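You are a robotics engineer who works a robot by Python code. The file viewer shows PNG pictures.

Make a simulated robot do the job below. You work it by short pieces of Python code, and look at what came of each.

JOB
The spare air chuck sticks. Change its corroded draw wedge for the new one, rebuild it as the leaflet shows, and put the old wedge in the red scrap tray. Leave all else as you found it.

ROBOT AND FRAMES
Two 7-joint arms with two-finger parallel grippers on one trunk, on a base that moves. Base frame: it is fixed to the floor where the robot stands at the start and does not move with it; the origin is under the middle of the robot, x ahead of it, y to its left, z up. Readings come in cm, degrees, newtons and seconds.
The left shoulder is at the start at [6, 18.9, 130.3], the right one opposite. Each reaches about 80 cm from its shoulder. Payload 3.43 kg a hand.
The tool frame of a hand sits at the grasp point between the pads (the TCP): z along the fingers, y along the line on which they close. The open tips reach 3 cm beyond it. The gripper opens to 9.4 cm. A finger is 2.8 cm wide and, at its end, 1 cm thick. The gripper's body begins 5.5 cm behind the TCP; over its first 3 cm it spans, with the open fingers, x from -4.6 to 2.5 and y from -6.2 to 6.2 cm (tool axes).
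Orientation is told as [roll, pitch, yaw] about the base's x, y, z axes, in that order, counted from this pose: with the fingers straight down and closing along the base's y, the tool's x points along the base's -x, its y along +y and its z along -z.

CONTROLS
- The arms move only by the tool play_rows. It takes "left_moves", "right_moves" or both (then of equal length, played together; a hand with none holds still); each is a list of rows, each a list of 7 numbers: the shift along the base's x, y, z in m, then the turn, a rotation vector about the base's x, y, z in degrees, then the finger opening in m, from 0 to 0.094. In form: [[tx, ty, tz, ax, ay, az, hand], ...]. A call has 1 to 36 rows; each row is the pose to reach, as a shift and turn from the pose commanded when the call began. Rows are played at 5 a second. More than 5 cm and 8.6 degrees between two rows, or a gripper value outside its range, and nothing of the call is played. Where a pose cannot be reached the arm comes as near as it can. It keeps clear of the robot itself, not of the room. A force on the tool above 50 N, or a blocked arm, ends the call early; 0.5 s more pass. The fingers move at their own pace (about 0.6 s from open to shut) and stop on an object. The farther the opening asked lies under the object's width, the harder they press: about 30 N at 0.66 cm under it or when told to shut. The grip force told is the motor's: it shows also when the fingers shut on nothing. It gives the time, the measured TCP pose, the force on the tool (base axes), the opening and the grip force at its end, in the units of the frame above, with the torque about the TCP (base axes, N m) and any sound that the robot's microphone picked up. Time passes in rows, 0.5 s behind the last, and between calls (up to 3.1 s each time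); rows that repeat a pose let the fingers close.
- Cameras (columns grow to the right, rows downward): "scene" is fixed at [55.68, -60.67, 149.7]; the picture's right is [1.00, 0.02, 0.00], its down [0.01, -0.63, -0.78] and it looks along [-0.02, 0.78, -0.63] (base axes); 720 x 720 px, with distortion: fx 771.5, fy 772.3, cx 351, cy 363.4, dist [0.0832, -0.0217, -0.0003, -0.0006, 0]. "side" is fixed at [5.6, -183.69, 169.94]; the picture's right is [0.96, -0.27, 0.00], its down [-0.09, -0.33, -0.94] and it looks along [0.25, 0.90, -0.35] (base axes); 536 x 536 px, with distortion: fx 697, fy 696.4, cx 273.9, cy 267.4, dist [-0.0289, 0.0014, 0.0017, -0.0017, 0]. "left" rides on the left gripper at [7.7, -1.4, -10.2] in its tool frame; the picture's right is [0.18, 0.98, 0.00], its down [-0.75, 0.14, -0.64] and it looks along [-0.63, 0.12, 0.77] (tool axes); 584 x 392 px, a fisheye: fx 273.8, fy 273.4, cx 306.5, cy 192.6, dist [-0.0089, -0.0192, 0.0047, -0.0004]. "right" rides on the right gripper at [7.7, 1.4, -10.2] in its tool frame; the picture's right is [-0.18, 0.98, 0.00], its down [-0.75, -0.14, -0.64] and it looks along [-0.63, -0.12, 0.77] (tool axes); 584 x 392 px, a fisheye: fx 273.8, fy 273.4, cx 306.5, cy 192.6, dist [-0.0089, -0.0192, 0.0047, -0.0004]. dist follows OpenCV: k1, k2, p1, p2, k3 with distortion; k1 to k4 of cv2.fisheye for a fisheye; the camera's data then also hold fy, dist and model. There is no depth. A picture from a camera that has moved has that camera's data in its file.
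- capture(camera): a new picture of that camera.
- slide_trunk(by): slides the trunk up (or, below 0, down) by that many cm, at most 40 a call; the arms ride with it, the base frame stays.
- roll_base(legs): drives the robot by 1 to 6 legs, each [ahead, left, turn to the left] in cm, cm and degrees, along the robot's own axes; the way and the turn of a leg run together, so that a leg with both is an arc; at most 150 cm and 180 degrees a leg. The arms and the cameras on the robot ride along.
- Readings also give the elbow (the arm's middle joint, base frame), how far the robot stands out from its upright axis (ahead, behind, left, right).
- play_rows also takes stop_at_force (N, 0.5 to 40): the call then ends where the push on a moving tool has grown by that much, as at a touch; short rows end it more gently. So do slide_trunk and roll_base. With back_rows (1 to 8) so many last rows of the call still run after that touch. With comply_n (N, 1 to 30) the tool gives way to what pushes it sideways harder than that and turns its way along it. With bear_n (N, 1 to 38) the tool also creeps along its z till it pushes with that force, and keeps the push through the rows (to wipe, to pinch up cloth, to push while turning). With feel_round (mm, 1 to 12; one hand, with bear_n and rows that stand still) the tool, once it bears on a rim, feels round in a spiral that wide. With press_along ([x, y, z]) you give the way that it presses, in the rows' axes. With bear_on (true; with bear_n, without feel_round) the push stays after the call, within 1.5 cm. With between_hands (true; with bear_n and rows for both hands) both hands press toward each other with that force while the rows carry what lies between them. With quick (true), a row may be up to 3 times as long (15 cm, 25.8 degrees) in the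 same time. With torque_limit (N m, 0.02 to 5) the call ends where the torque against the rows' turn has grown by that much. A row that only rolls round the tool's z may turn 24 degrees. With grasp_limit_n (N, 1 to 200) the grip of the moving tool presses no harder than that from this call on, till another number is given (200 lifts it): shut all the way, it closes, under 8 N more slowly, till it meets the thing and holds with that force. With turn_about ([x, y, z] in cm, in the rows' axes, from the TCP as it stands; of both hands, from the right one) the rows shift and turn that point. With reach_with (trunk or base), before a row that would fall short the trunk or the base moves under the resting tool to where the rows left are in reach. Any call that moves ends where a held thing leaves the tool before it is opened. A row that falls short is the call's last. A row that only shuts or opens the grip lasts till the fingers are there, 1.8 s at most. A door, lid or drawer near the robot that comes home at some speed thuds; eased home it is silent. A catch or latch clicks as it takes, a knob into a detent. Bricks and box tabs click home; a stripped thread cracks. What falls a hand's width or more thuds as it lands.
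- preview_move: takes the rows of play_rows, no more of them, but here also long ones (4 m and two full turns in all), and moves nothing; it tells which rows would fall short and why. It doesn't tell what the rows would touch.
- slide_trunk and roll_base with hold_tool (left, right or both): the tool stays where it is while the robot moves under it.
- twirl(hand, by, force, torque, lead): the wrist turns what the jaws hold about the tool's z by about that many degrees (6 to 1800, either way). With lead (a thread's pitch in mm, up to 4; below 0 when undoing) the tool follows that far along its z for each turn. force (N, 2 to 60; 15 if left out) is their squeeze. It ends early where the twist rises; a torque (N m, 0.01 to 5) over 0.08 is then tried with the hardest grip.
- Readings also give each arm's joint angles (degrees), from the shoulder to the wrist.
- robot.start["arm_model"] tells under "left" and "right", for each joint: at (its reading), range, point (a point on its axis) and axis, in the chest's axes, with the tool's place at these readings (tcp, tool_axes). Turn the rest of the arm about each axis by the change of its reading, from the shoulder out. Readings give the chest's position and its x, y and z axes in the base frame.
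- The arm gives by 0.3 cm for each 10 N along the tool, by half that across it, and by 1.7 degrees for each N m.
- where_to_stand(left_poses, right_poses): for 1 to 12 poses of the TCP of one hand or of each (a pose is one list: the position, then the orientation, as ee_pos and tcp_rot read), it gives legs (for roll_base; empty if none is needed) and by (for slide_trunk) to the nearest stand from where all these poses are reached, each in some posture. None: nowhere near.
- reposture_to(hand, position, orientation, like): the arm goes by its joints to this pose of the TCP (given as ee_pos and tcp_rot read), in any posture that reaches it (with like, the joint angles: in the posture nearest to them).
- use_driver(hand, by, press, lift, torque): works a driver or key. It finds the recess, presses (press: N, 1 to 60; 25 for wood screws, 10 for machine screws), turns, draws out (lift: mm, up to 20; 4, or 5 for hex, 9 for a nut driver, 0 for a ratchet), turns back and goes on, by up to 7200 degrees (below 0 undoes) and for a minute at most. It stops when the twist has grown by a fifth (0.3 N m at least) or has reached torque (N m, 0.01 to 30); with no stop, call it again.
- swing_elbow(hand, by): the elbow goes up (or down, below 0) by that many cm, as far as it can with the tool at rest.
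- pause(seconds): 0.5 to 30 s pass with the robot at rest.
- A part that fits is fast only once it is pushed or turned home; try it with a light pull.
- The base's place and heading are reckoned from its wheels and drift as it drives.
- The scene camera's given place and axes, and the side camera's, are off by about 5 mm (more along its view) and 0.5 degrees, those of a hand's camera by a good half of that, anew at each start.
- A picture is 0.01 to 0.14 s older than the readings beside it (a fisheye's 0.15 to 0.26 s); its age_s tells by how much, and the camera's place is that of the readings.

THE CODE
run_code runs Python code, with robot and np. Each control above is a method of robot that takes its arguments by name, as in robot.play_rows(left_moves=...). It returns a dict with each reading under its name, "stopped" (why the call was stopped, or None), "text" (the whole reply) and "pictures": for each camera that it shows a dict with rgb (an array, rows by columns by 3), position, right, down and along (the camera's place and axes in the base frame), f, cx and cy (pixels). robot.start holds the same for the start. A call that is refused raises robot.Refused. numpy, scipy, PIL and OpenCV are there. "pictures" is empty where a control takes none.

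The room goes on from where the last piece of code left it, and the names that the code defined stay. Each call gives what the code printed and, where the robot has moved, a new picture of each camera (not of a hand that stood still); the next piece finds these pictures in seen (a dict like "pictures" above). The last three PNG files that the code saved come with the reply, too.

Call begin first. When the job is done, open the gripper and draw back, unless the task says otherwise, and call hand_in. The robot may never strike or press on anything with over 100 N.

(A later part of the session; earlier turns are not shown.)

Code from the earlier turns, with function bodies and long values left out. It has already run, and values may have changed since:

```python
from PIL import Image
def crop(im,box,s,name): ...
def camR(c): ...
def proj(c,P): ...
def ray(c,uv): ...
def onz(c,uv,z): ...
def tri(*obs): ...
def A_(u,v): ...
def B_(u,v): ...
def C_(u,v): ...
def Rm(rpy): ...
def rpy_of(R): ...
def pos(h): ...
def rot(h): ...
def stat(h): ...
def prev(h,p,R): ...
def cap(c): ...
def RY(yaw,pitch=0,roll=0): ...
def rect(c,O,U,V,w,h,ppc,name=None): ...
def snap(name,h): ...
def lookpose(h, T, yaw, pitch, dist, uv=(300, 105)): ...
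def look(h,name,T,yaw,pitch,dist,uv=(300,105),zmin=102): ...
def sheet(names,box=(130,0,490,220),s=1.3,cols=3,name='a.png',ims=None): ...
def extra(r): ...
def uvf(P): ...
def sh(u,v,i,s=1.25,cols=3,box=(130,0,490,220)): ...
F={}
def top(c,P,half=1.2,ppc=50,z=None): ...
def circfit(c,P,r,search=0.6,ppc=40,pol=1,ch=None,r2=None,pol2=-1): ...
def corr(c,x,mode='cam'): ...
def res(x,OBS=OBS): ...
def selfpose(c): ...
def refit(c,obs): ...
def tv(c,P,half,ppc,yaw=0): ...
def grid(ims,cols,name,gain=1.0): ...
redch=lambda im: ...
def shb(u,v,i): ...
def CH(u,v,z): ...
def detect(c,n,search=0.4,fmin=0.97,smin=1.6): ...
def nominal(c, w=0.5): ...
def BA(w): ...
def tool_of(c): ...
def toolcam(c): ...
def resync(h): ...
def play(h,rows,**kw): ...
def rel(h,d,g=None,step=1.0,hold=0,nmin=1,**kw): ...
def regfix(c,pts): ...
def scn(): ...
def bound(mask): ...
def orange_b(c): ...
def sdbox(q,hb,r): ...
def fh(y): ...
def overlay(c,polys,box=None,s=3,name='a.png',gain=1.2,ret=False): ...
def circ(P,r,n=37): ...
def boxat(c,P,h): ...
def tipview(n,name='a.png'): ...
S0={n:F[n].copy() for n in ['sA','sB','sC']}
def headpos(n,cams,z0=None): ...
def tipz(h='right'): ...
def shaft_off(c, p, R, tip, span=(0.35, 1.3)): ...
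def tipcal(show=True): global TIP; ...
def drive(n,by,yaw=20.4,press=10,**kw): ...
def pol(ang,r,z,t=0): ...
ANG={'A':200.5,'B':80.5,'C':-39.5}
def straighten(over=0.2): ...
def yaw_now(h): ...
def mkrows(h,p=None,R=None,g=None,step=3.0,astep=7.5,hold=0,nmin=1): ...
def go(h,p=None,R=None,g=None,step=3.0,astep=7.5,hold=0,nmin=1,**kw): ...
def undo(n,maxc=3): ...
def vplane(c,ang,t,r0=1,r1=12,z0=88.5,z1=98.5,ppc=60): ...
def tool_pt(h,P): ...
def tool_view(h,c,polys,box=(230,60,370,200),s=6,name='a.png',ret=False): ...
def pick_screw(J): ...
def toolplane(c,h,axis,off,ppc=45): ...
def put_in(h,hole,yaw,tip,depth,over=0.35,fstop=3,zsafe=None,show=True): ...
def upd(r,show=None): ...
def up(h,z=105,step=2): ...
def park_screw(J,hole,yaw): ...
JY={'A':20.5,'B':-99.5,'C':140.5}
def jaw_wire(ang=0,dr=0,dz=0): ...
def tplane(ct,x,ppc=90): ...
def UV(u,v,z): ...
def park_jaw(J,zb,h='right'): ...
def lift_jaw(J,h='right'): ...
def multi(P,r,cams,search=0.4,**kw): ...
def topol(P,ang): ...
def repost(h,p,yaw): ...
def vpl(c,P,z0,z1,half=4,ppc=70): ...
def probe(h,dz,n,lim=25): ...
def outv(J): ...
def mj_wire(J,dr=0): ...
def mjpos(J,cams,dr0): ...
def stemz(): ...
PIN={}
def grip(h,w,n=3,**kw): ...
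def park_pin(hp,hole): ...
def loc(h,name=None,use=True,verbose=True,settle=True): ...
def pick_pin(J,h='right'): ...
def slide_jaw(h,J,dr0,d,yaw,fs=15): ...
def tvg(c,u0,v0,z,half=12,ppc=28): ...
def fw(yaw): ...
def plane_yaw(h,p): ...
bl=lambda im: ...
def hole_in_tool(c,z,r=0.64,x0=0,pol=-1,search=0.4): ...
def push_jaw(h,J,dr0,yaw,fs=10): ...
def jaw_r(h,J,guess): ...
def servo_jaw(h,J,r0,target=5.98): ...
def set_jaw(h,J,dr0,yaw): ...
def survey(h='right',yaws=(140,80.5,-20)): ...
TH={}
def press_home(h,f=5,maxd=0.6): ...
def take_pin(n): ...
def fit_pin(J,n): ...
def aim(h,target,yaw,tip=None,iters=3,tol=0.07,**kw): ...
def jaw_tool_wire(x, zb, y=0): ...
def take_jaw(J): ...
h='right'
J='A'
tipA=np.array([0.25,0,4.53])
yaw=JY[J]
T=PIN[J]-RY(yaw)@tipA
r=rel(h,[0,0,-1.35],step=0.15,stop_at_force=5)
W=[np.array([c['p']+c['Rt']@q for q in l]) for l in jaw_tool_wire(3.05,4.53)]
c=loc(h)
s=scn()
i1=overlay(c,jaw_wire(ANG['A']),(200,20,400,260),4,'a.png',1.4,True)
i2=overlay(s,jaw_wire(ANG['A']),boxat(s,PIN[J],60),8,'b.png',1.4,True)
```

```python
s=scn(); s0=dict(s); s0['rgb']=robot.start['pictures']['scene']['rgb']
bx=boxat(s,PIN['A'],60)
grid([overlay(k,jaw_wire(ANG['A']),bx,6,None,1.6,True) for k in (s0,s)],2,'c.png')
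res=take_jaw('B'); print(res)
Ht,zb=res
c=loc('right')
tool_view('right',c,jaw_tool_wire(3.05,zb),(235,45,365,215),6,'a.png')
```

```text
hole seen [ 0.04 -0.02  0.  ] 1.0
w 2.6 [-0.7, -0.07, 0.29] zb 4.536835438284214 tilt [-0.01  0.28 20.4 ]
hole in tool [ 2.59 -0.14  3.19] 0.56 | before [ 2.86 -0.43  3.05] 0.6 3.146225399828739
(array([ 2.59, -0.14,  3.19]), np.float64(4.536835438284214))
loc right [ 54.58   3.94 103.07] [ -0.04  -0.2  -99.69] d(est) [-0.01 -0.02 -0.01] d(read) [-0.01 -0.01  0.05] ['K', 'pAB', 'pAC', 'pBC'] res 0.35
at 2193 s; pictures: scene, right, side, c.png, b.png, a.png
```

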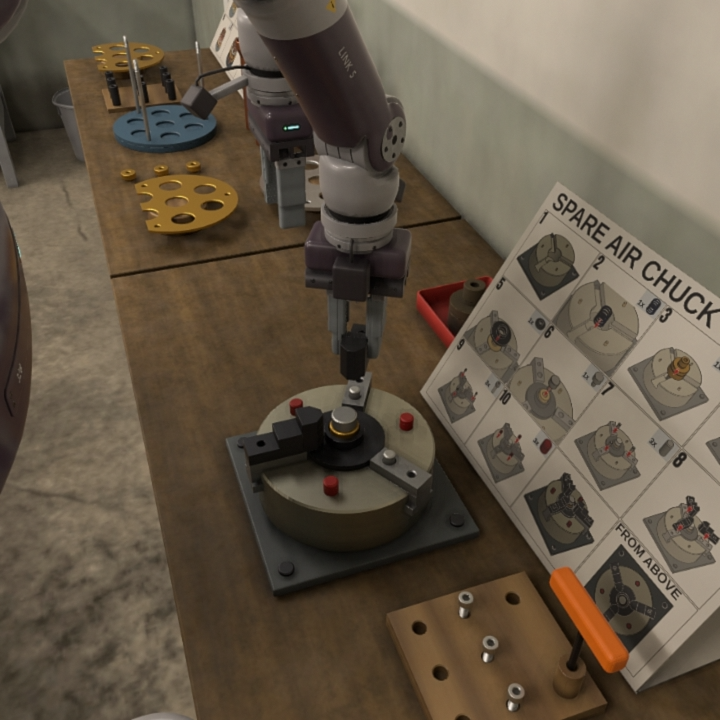

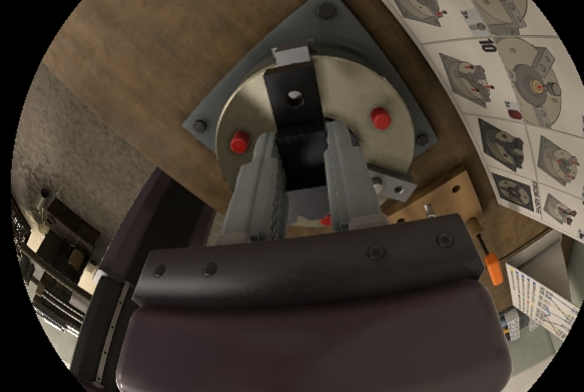

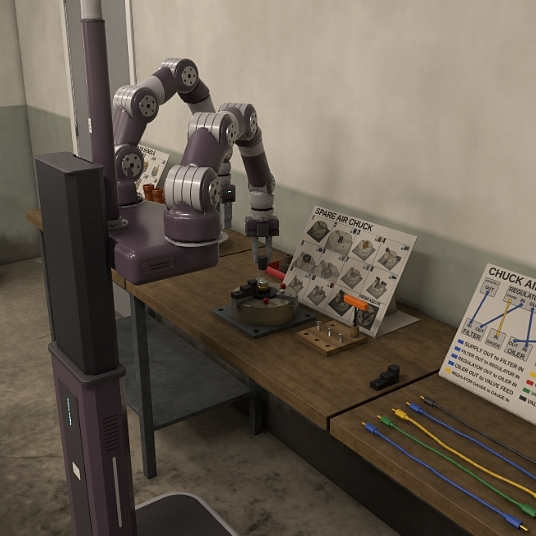

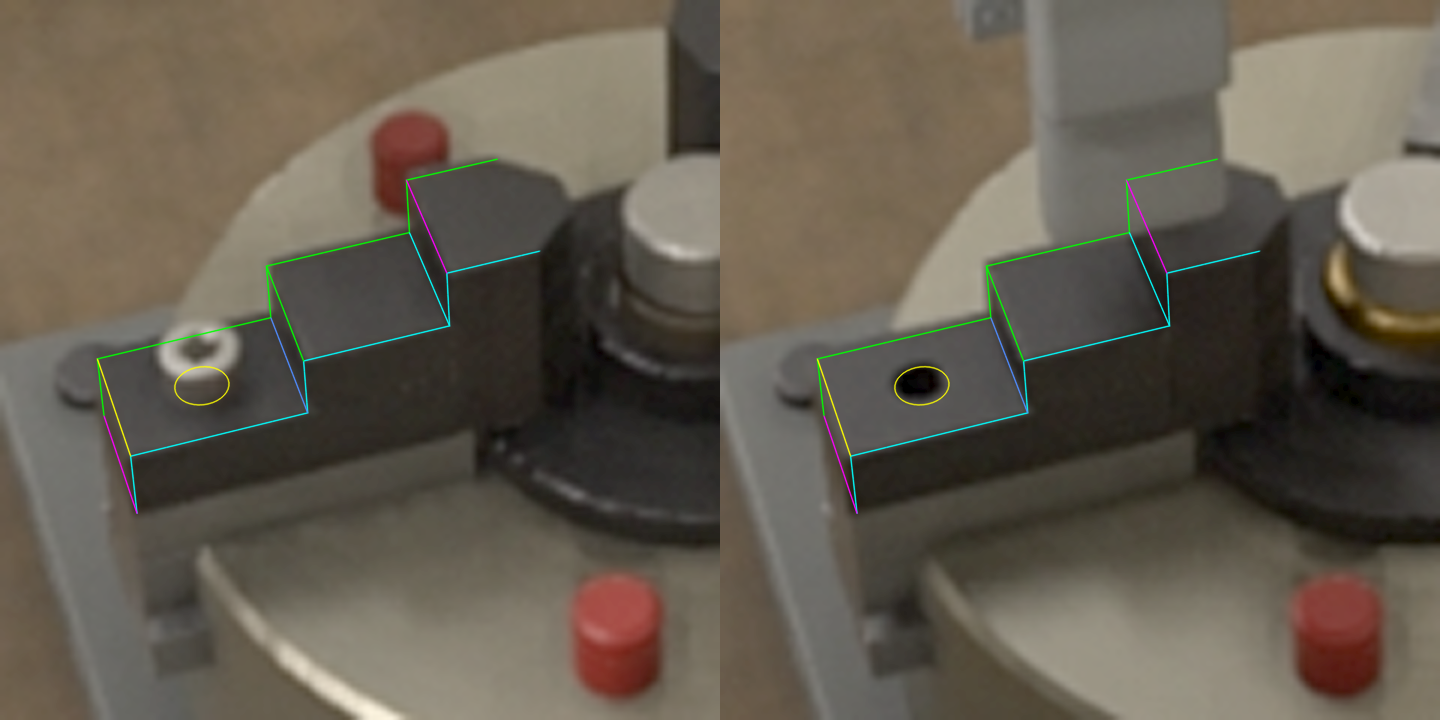

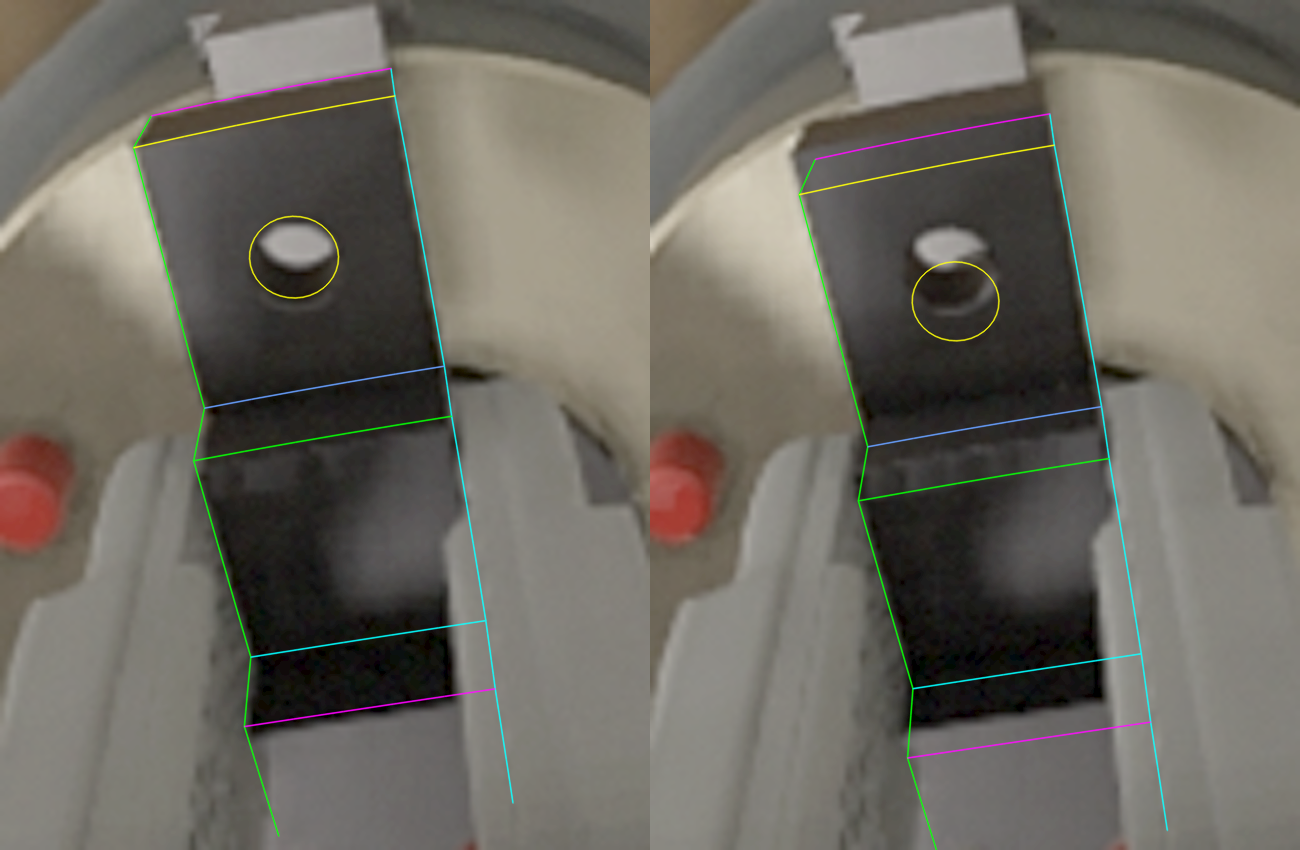

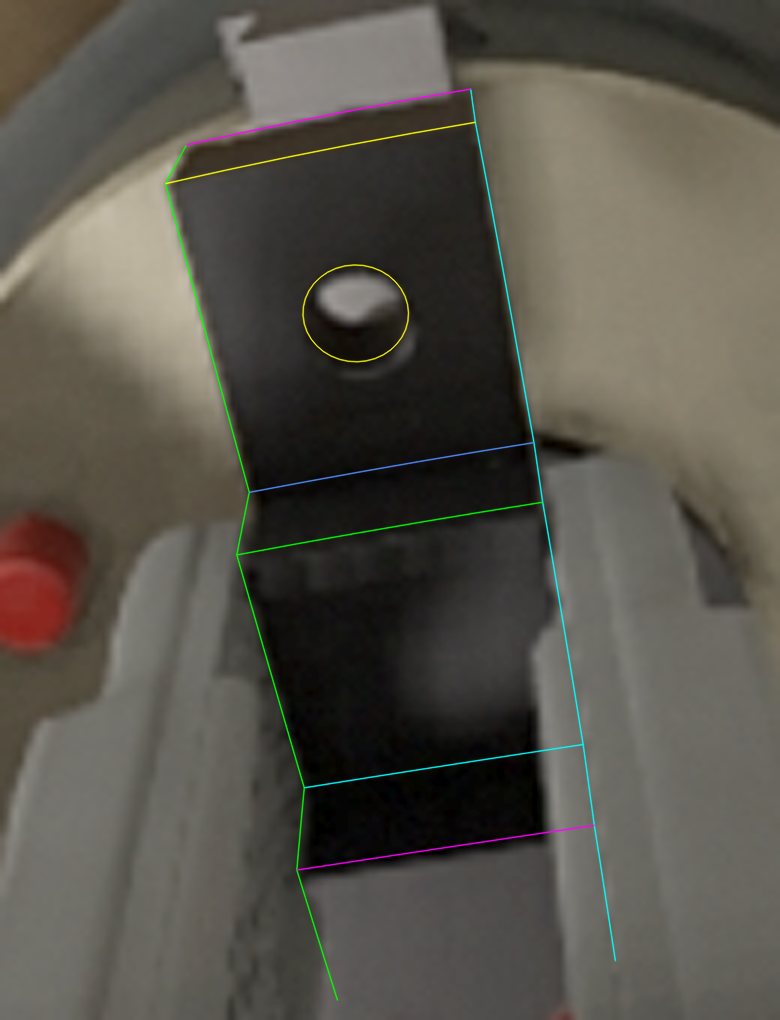

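```python
def seat_jaw(J,x,zb):
    h='right'; tip=np.array([x-2.8,0,zb]); yaw=JY[J]
    T=PIN[J]-RY(yaw)@tip
    go(h,T+[0,0,2],[0,0,yaw],step=1.5,stop_at_force=5)
    c=aim(h,PIN[J]+[0,0,0.4],yaw,tip,step=0.7,tol=0.045,iters=4)
    r=rel(h,[0,0,-1.35],step=0.15,stop_at_force=5); stat(h); c=loc(h)
    U=c['p']+c['Rt']@tip
    print('underside',U,'hole',topol(c['p']+c['Rt']@[x,0,zb],ANG[J]))
    s=scn()
    overlay(c,jaw_wire(ANG[J]),(200,20,400,260),4,'a.png',1.4,True)
    overlay(s,jaw_wire(ANG[J]),boxat(s,PIN[J],60),8,'b.png',1.4,True)
    return U
U=seat_jaw('B',3.0,4.54)
```

```text
aim err [ 0.02  0.02 -0.05] tilt [ -0.05  -0.23 -99.59] n 2 it 0
right p [54.32  3.84 97.87] r [0.0, -0.1, -99.6] F [0.7, 2.8, -2.3] M [0.09, -0.02, 0.0] w 2.6 gf 29.3 t 2198.8
loc right [54.31  3.86 97.87] [  0.04  -0.03 -99.62] d(est) [ 0.03 -0.06  0.  ] d(read) [-0.01  0.04 -0.  ] ['pAB', 'pBC'] res 0.05
underside [54.35  4.05 93.33] hole [ 8.79  0.05 93.33]
at 2199 s; pictures: scene, right, side, a.png, b.png
```

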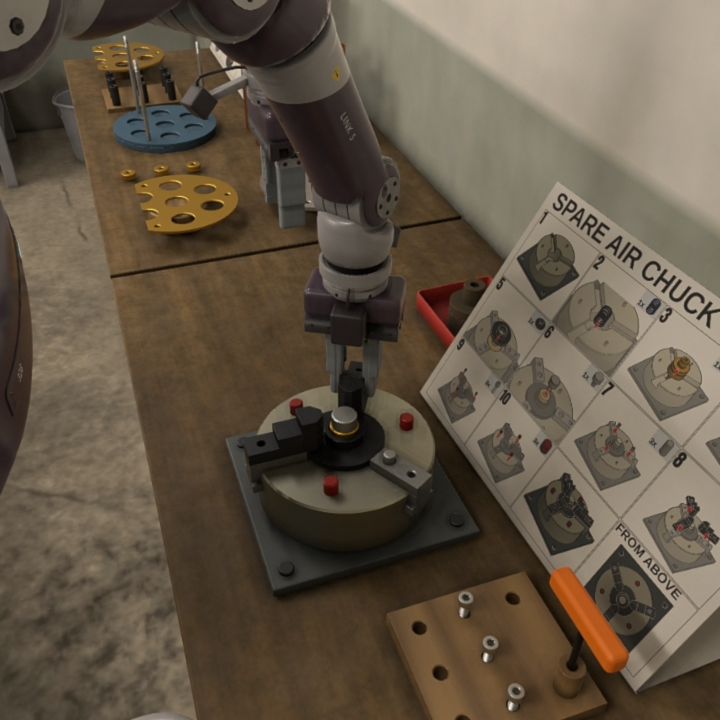

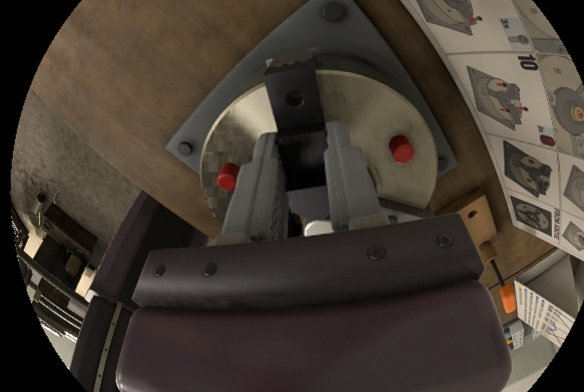

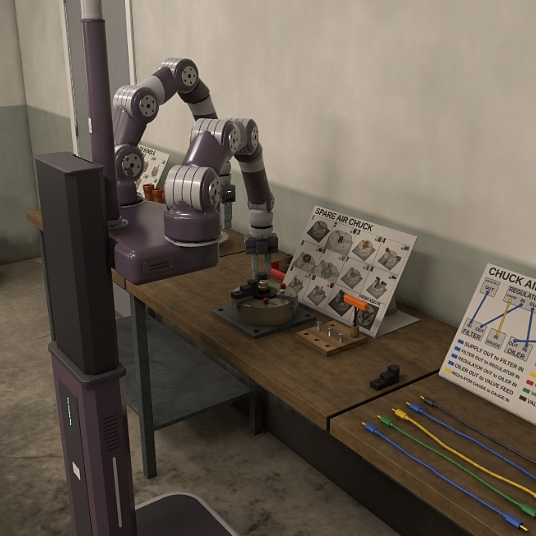

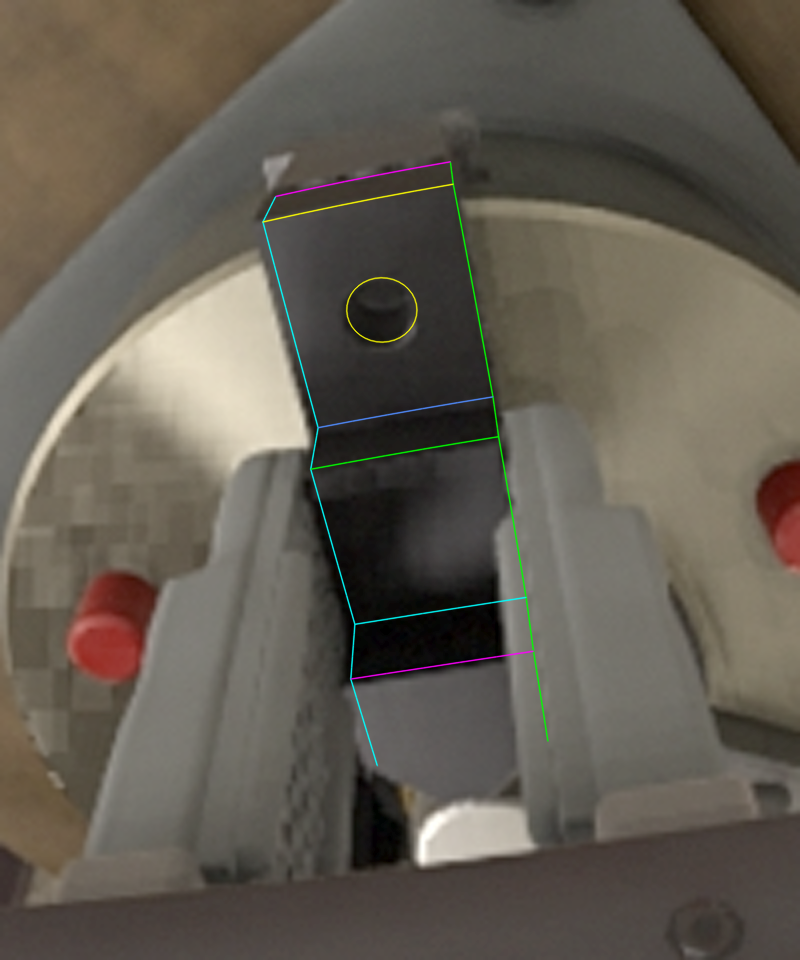

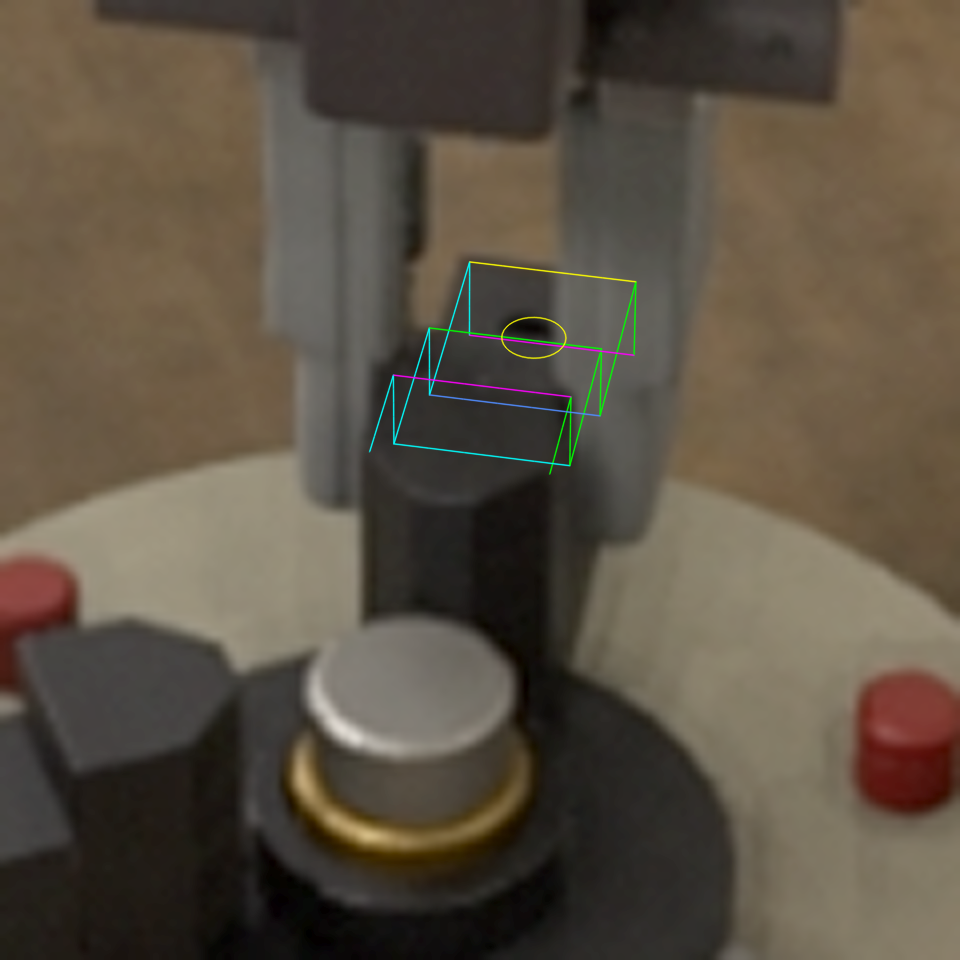

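```python
def release_jaw(J,x,zb):
    h='right'
    c=press_home(h,f=5,maxd=0.6); print('hole',topol(c['p']+c['Rt']@[x,0,zb],ANG[J])); stat(h)
    grip(h,4.2); resync(h)
    rel(h,[0,0,5.5],step=1.0); c=loc(h)
    s=scn(); s0=dict(s); s0['rgb']=robot.start['pictures']['scene']['rgb']
    overlay(c,jaw_wire(ANG[J]),(200,20,400,260),4,'a.png',1.4,True)
    bx=boxat(s,PIN[J],60)
    grid([overlay(k,jaw_wire(ANG[J]),bx,6,None,1.6,True) for k in (s0,s)],2,'c.png')
release_jaw('B',3.0,4.54)
res=take_jaw('C'); print(res)
Ht,zb=res
c=loc('right')
tool_view('right',c,jaw_tool_wire(3.03,zb),(235,45,365,215),6,'b.png')
```

```text
pressed [0.28, 0.14, 10.63] [54.32  3.83 97.84]
hole [ 8.77  0.05 93.31]
right p [54.32  3.81 97.85] r [0.0, 0.1, -99.7] F [0.4, -0.3, 8.0] M [0.11, -0.08, -0.02] w 2.6 gf 29.4 t 2202.2
loc right [ 54.27   3.86 103.05] [  0.07   0.05 -99.72] d(est) [-0.08  0.   -0.31] d(read) [-0.02  0.04  0.04] ['K', 'knob', 'pAC', 'pBC'] res 0.19
hole seen [-0.1  -0.07  0.  ] 1.0
w 2.59 [1.28, -0.11, 0.7] zb 4.546294433202874 tilt [-0.05  0.08 20.33]
hole in tool [3.03 0.01 3.2 ] 0.73 | before [2.56 0.07 1.83] 0.52 2.9232668631060865
(array([3.03, 0.01, 3.2 ]), np.float64(4.546294433202874))
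loc right [ 57.77  -5.49 103.  ] [  0.29  -0.31 140.29] d(est) [-0.01 -0.    0.  ] d(read) [-0.04  0.01  0.04] ['pAC', 'pBC'] res 0.02
at 2234 s; pictures: scene, right, side, a.png, c.png, b.png
```

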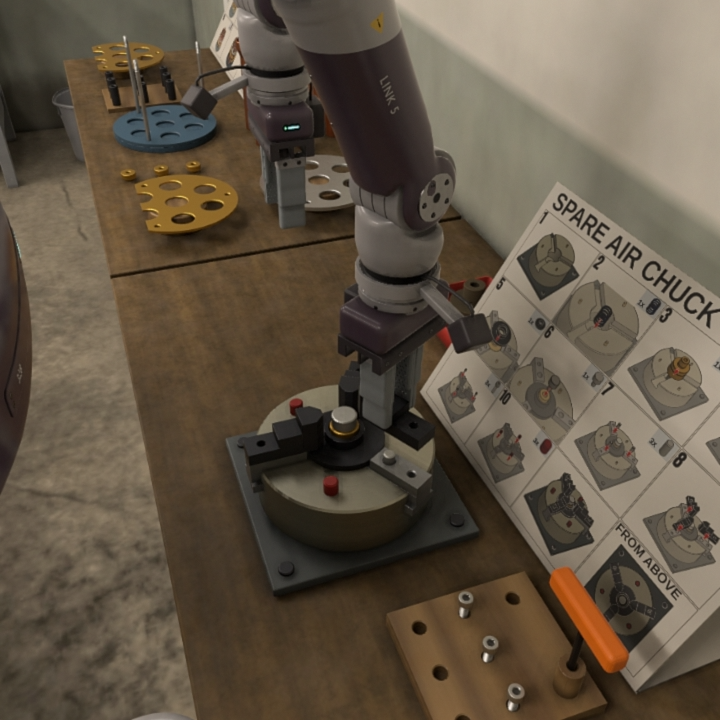

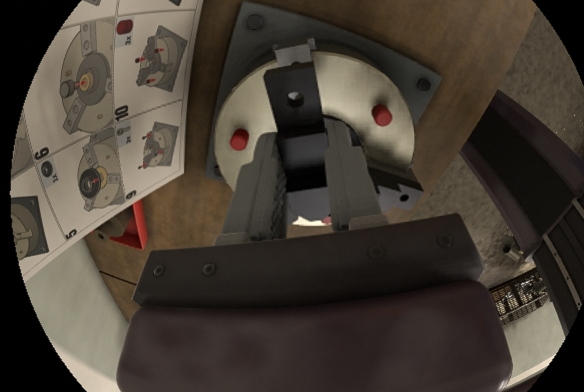

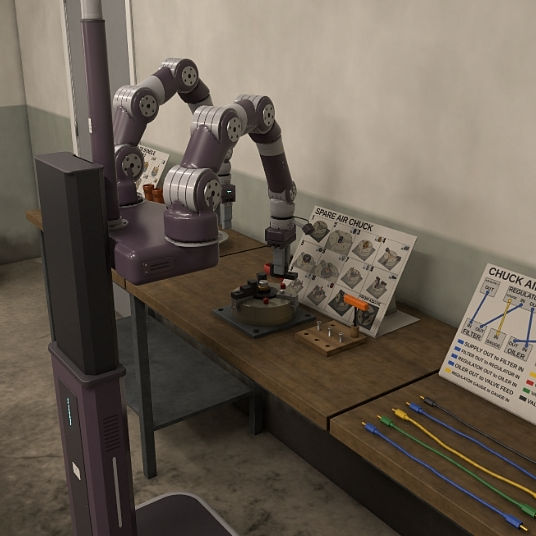

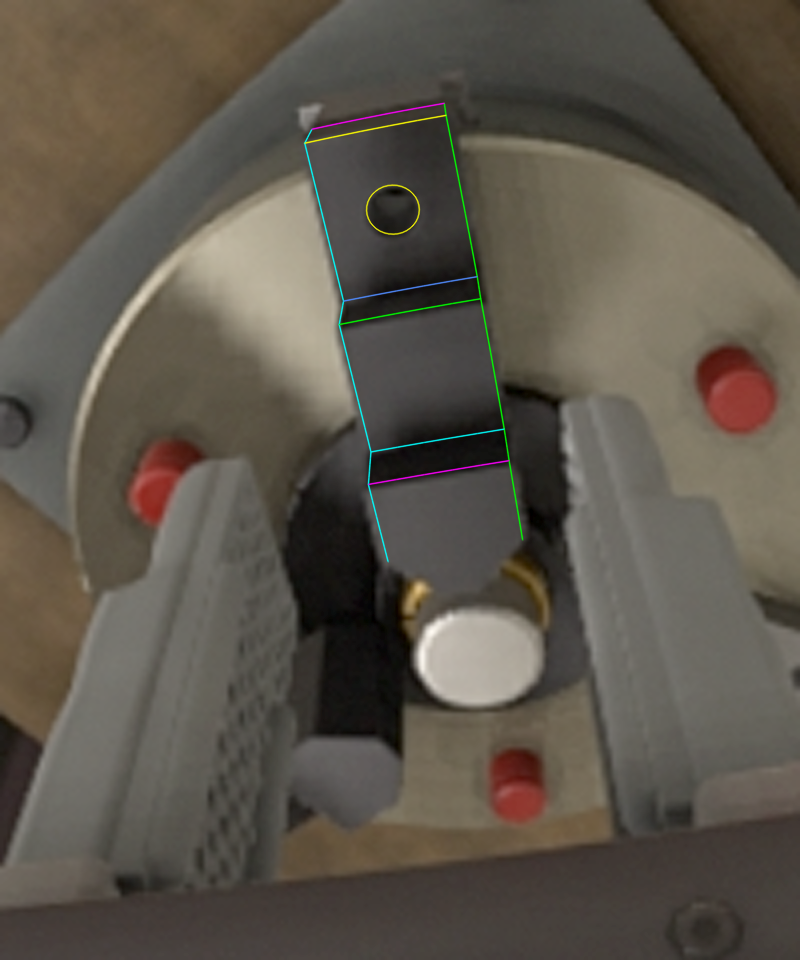

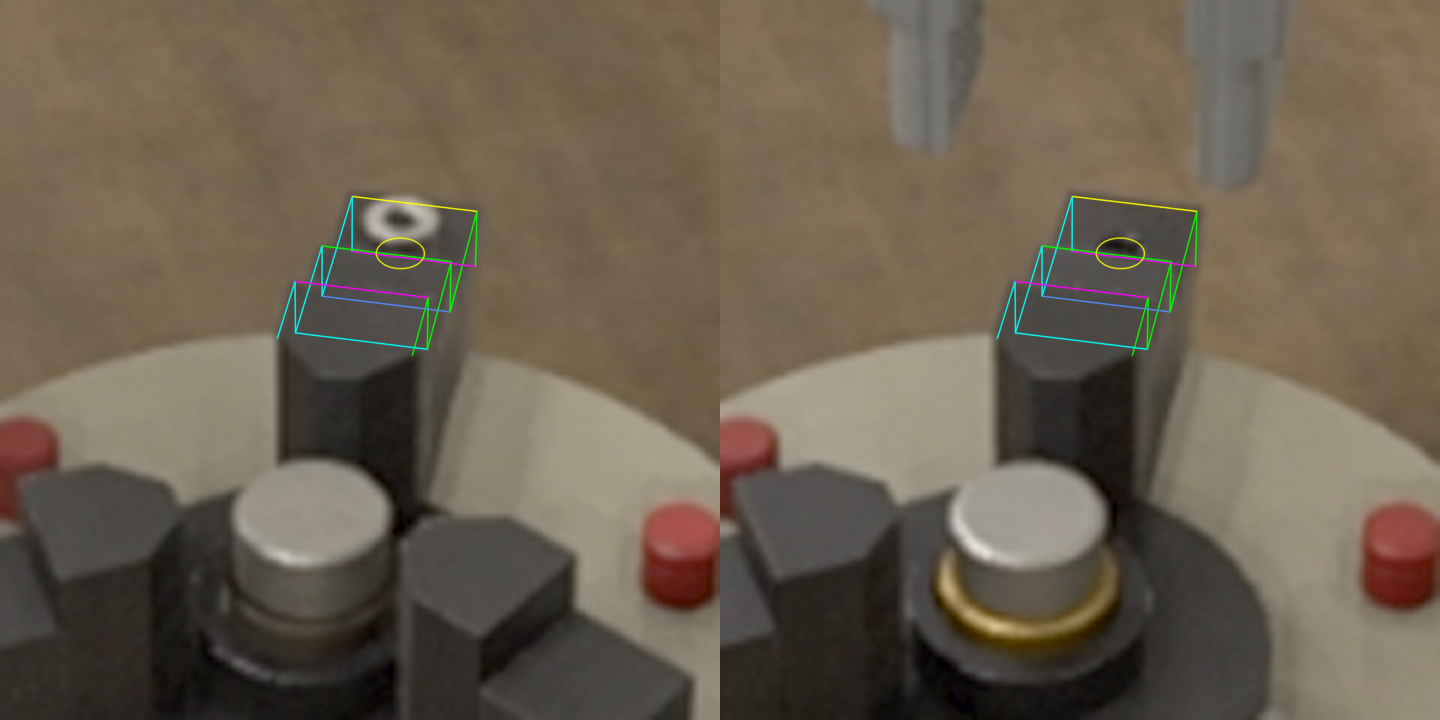

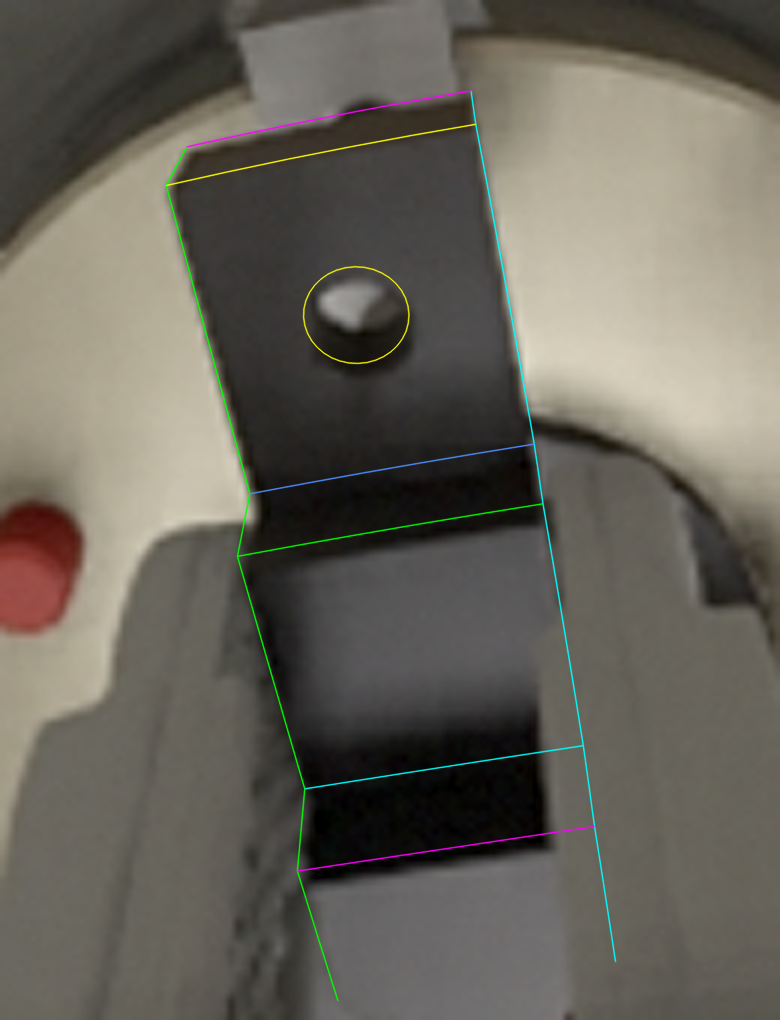

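```python
PIN['C']=PIN['C']+outv('C')*0.03
U=seat_jaw('C',2.96,4.55)
```

```text
aim err [-0.03 -0.02 -0.05] tilt [  0.12   0.1  140.33] n 2 it 1
right p [57.92 -5.59 97.9 ] r [0.1, 0.1, 140.4] F [-0.3, -1.2, -4.2] M [0.03, -0.02, -0.01] w 2.59 gf 30.3 t 2239.6
loc right [57.9  -5.55 97.89] [  0.13   0.15 140.34] d(est) [ 0.02 -0.04  0.01] d(read) [-0.04  0.04  0.01] ['pAC', 'pBC'] res 0.07
underside [58.03 -5.67 93.34] hole [ 8.78 -0.02 93.35]
at 2240 s; pictures: scene, right, side, a.png, b.png
```

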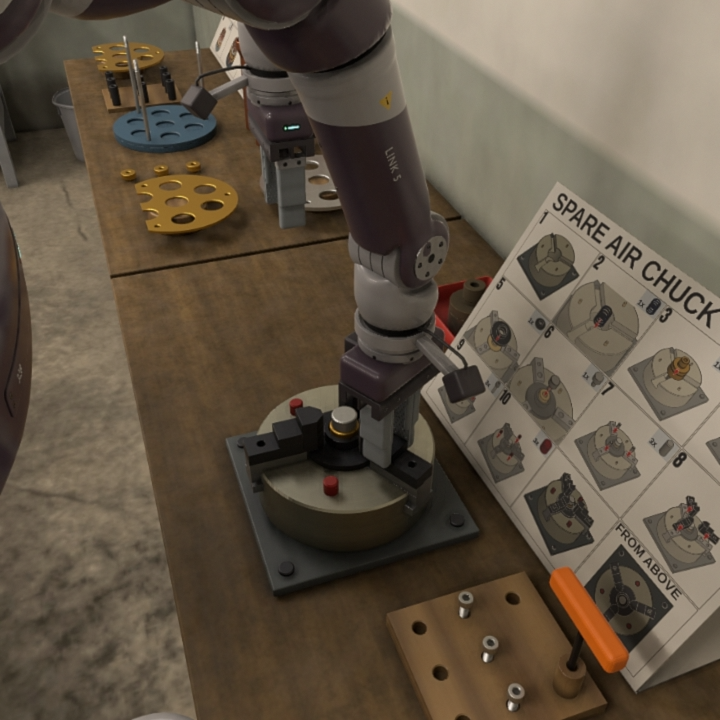

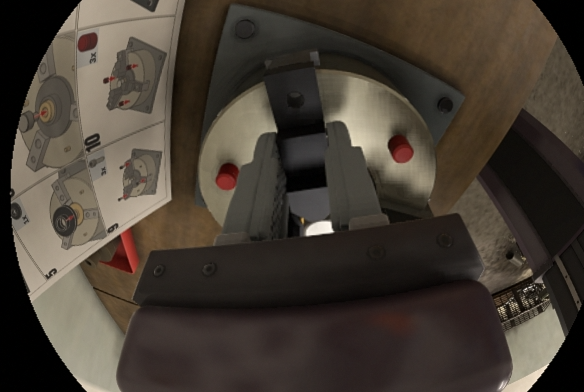

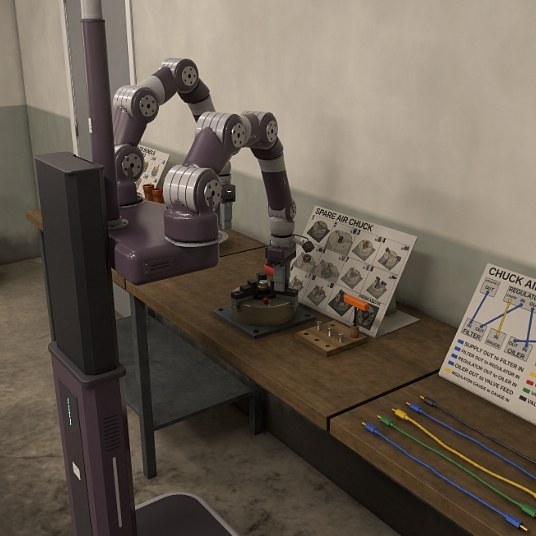

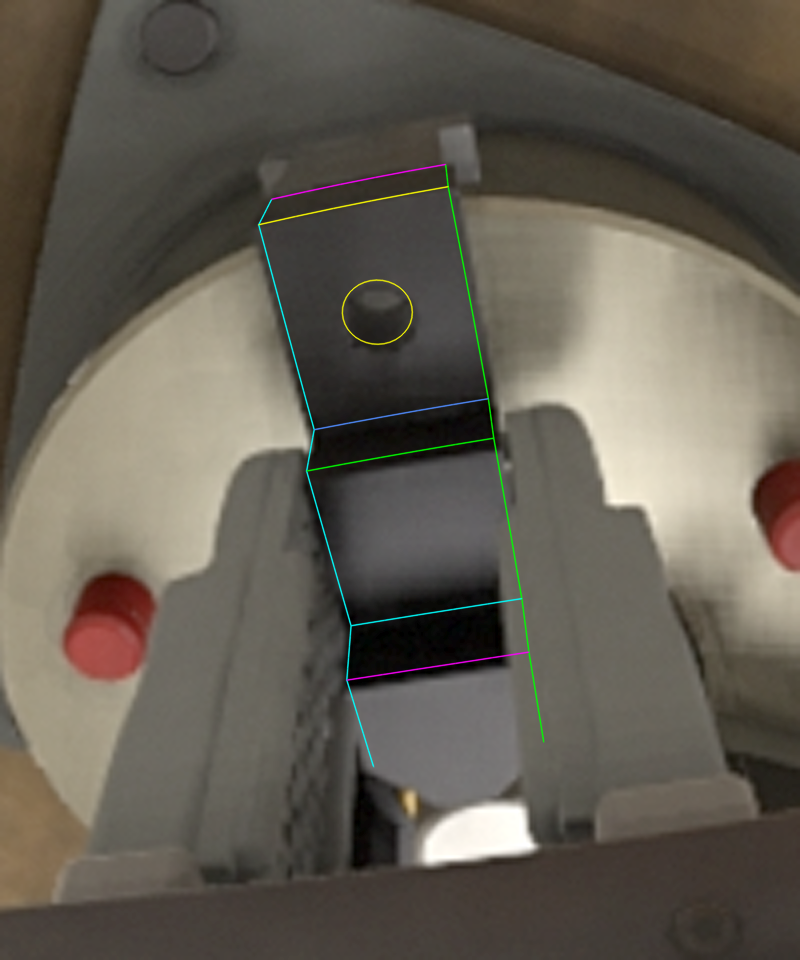

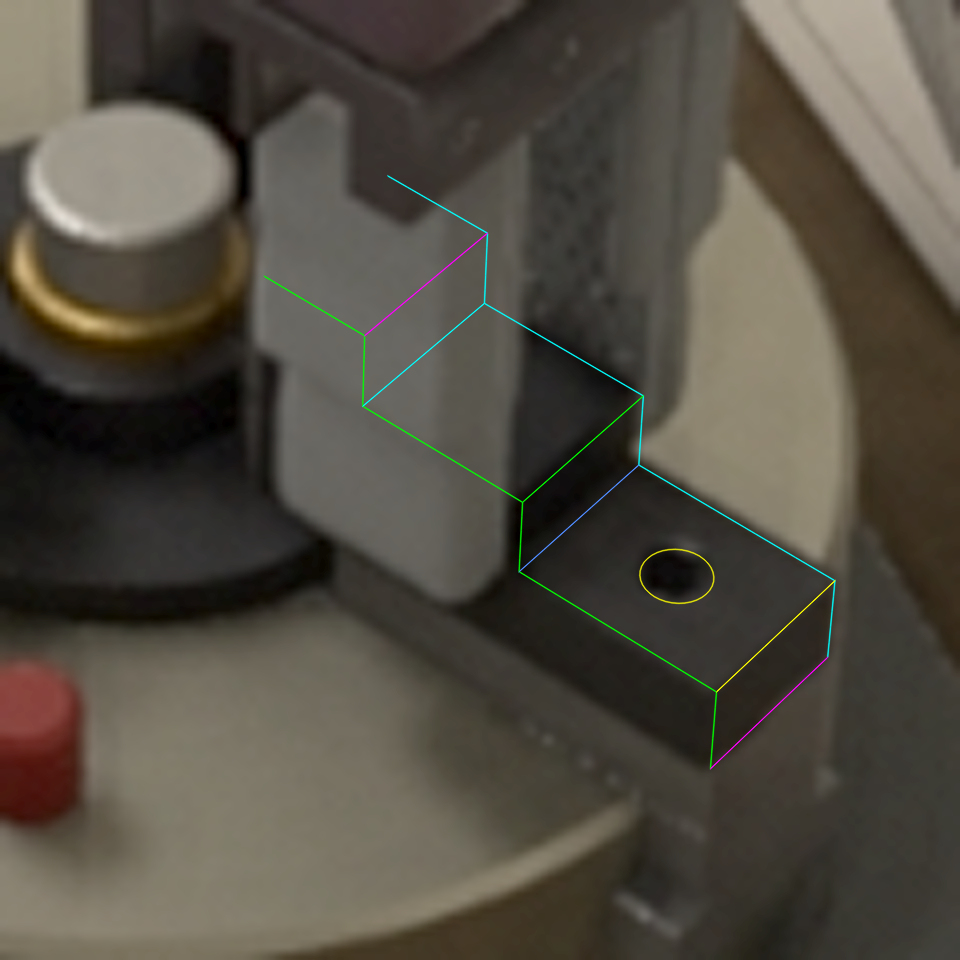

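```python
rel('right',outv('C')*0.07,hold=3); stat('right'); c=loc('right'); print(topol(c['p']+c['Rt']@[2.96,0,4.55],ANG['C']))
release_jaw('C',2.96,4.55)
print({k:F[k] for k in F}); print(S0)
```

```text
right p [57.91 -5.66 97.75] r [0.1, 0.1, 140.4] F [-1.3, 0.7, -4.0] M [0.01, -0.01, 0.0] w 2.59 gf 30.4 t 2240.9
loc right [57.95 -5.62 97.85] [  0.08   0.05 140.3 ] d(est) [-0.01 -0.02 -0.04] d(read) [0.04 0.04 0.1 ] ['pAC', 'pBC'] res 0.12
[ 8.85 -0.04 93.3 ]
  pressed [0.32, -1.26, 7.62] [57.95 -5.62 97.85]
hole [ 8.84 -0.04 93.3 ]
right p [57.91 -5.66 97.75] r [0.1, 0.1, 140.4] F [1.6, -1.4, 3.9] M [0.03, 0.07, 0.02] w 2.59 gf 30.1 t 2244.4
loc right [ 57.91  -5.61 102.96] [ -0.15   0.1  140.69] d(est) [-0.05  0.04 -0.31] d(read) [ 0.1  -0.   -0.01] ['knob', 'pAB', 'pAC'] res 0.33
{'sA': array([45.15, -5.01, 96.13]), 'sB': array([54.83,  6.75, 96.09]), 'sC': array([60.17, -7.54, 96.08]), 'knob': array([53.38, -1.92, 96.06]), 'pAC': array([52.26, -8.76, 93.48]), 'pBC': array([59.98,  0.58, 93.46]), 'pAB': array([48.01,  2.59, 93.48]), 'L0': array([ 60.7 , -19.97,  86.61]), 'L1': array([ 62.28, -24.2 ,  86.59]), 'L2': array([ 63.85, -28.39,  86.59]), 'S0': array([ 64.91, -18.4 ,  86.6 ]), 'S1': array([ 66.49, -22.62,  86.61]), 'S2': array([ 68.07, -26.84,  86.6 ]), 'K': array([ 69.59, -16.64,  86.63]), 'b1': array([ 47.89, -13.78,  86.6 ]), 'b2': array([65.33, -7.3 , 86.6 ]), 'b3': array([41.41,  3.66, 86.6 ]), 'b4': array([58.85, 10.14, 86.6 ]), 'hS0': array([ 64.85, -18.28,  88.94]), 'hS1': array([ 66.52, -22.65,  88.92]), 'hS2': array([ 68.05, -26.85,  88.9 ]), 'kK': array([ 69.55, -16.62,  88.81])}
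{'sA': array([45.2 , -4.95, 95.51]), 'sB': array([54.88,  6.82, 95.45]), 'sC': array([60.22, -7.47, 95.45])}
at 2248 s; pictures: scene, right, side, a.png, c.png
```

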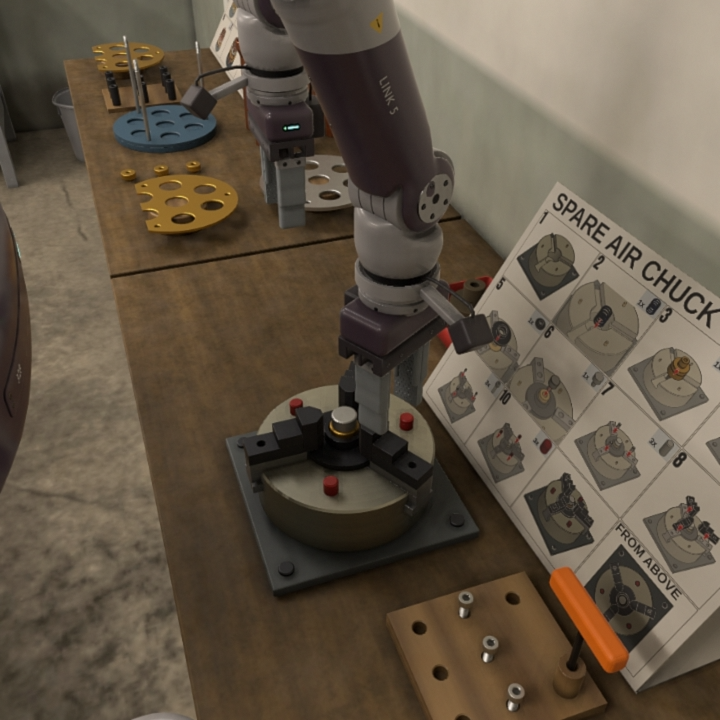

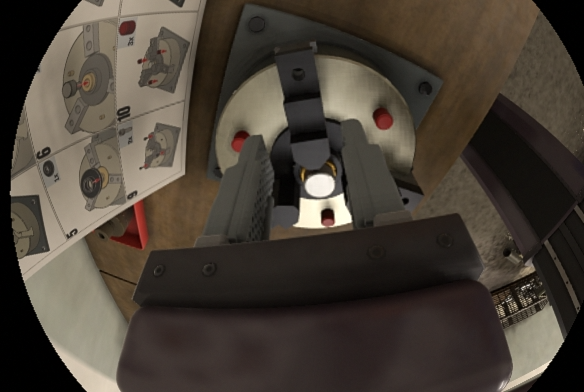

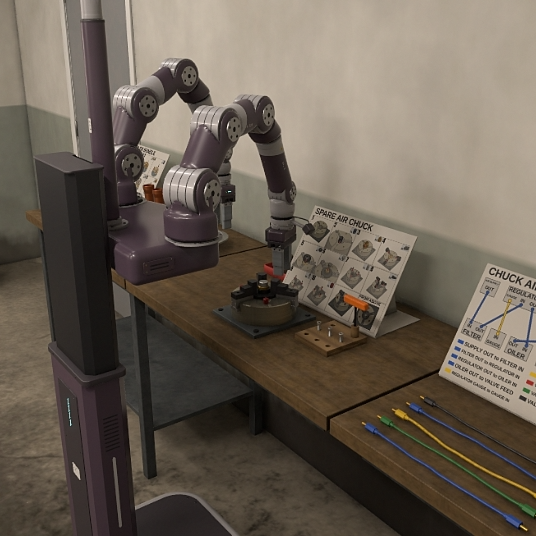

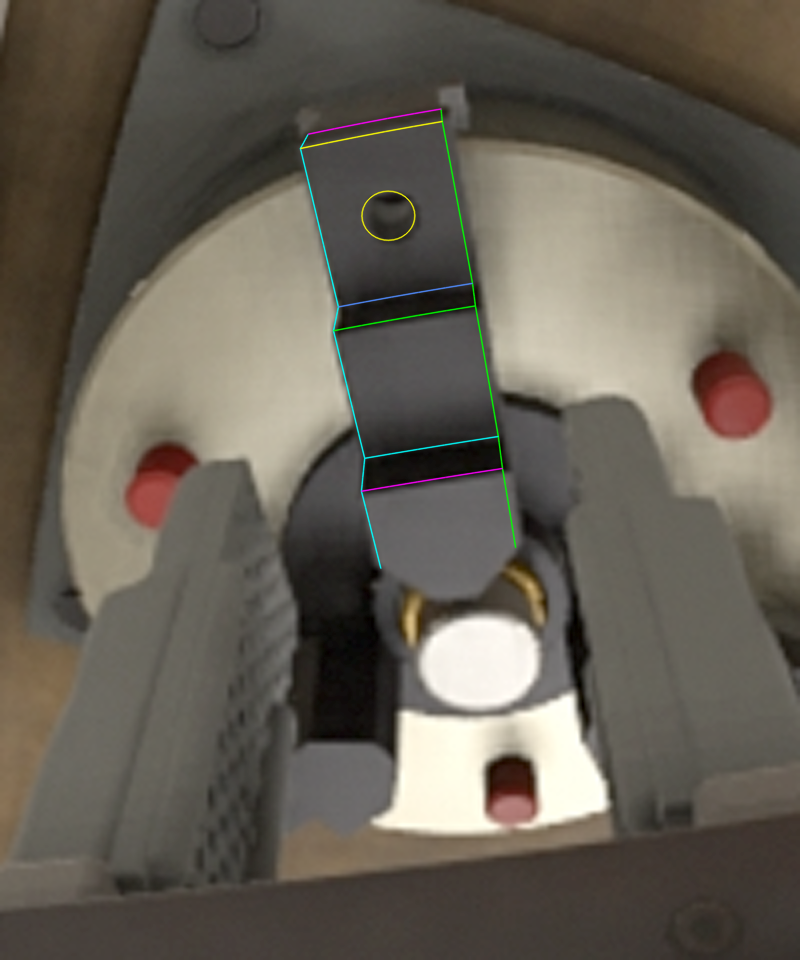

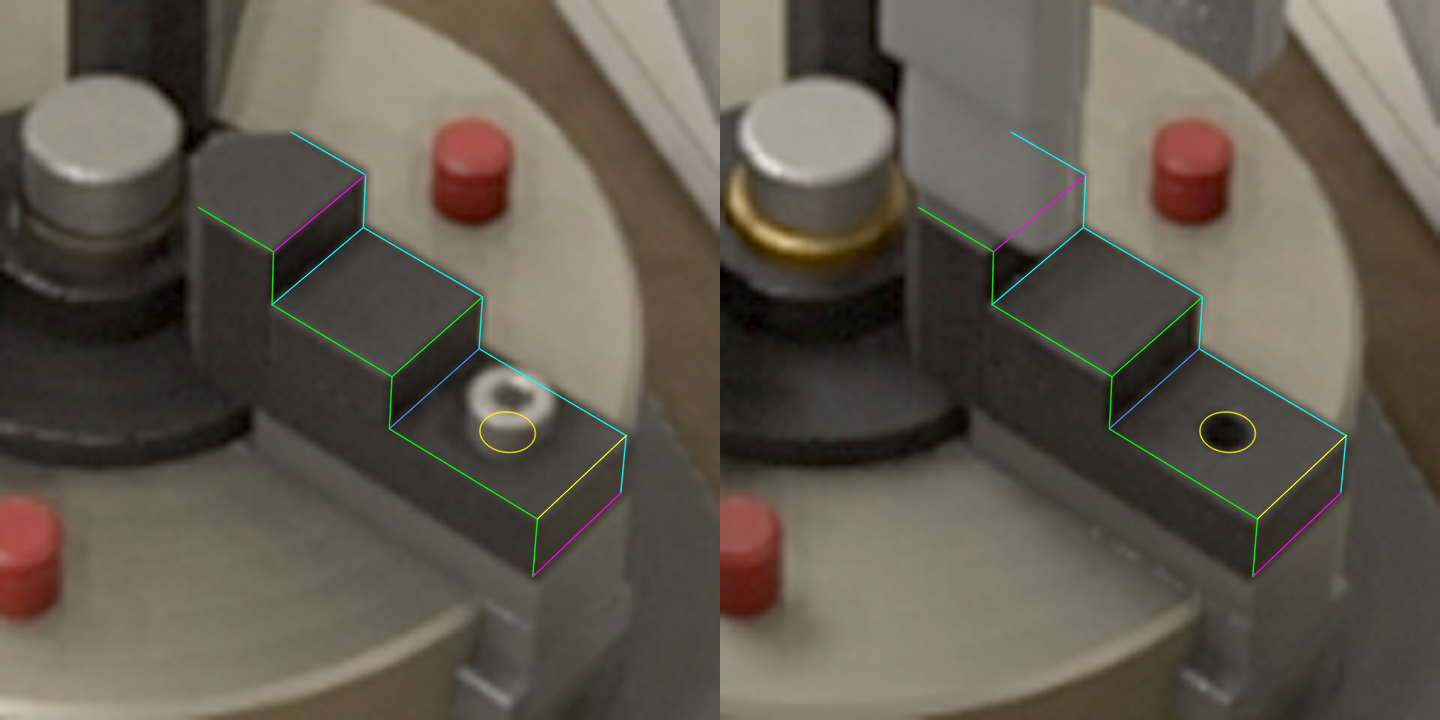

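```python
h='right'; HV={}
ims=[]
for J in ['C','A','B']:
    yaw=JY[J]; R=RY(yaw)
    T=pol(ANG[J],8.8,101.5)-R@np.array([7.7,1.4,0])
    up(h,104); go(h,[T[0],T[1],104],[0,0,yaw],g=4.2); go(h,T,step=1.5,stop_at_force=5)
    c=loc(h,verbose=True); HV[J]=c
    P=pol(ANG[J],8.8,94.65)
    Q,s_,f=circfit(c,P,0.42,search=0.3,pol=-1); print(J,topol(Q,ANG[J]),f)
    ims.append(overlay(c,jaw_wire(ANG[J]),boxat(c,P,30),8,None,2.2,True))
up(h,105)
grid(ims,3,'a.png')
```

```text
loc right [ 55.15  -1.53 101.62] [ -0.1    0.14 140.64] d(est) [-0.01 -0.05  0.12] d(read) [-0.03 -0.02  0.01] ['pAB', 'pAC', 'pBC'] res 0.09
C [ 8.6  -0.04 94.65] 0.75
loc right [ 52.81  -3.53 101.57] [-0.02 -0.14 20.59] d(est) [-0.07  0.03  0.07] d(read) [-0.08  0.13  0.03] ['K', 'L0', 'L1', 'L2', 'hS0', 'hS1', 'pAB', 'pAC', 'pBC'] res 0.11
A [ 8.89 -0.05 94.65] 0.6458333333333334
loc right [ 52.28  -0.49 101.39] [  0.02  -0.23 -99.89] d(est) [ 0.06  0.05 -0.11] d(read) [-0.04  0.02  0.06] ['K', 'L0', 'hS0', 'pAB', 'pAC', 'pBC'] res 0.11
B [ 8.94 -0.06 94.65] 0.6041666666666666
at 2266 s; pictures: scene, right, side, a.png
```

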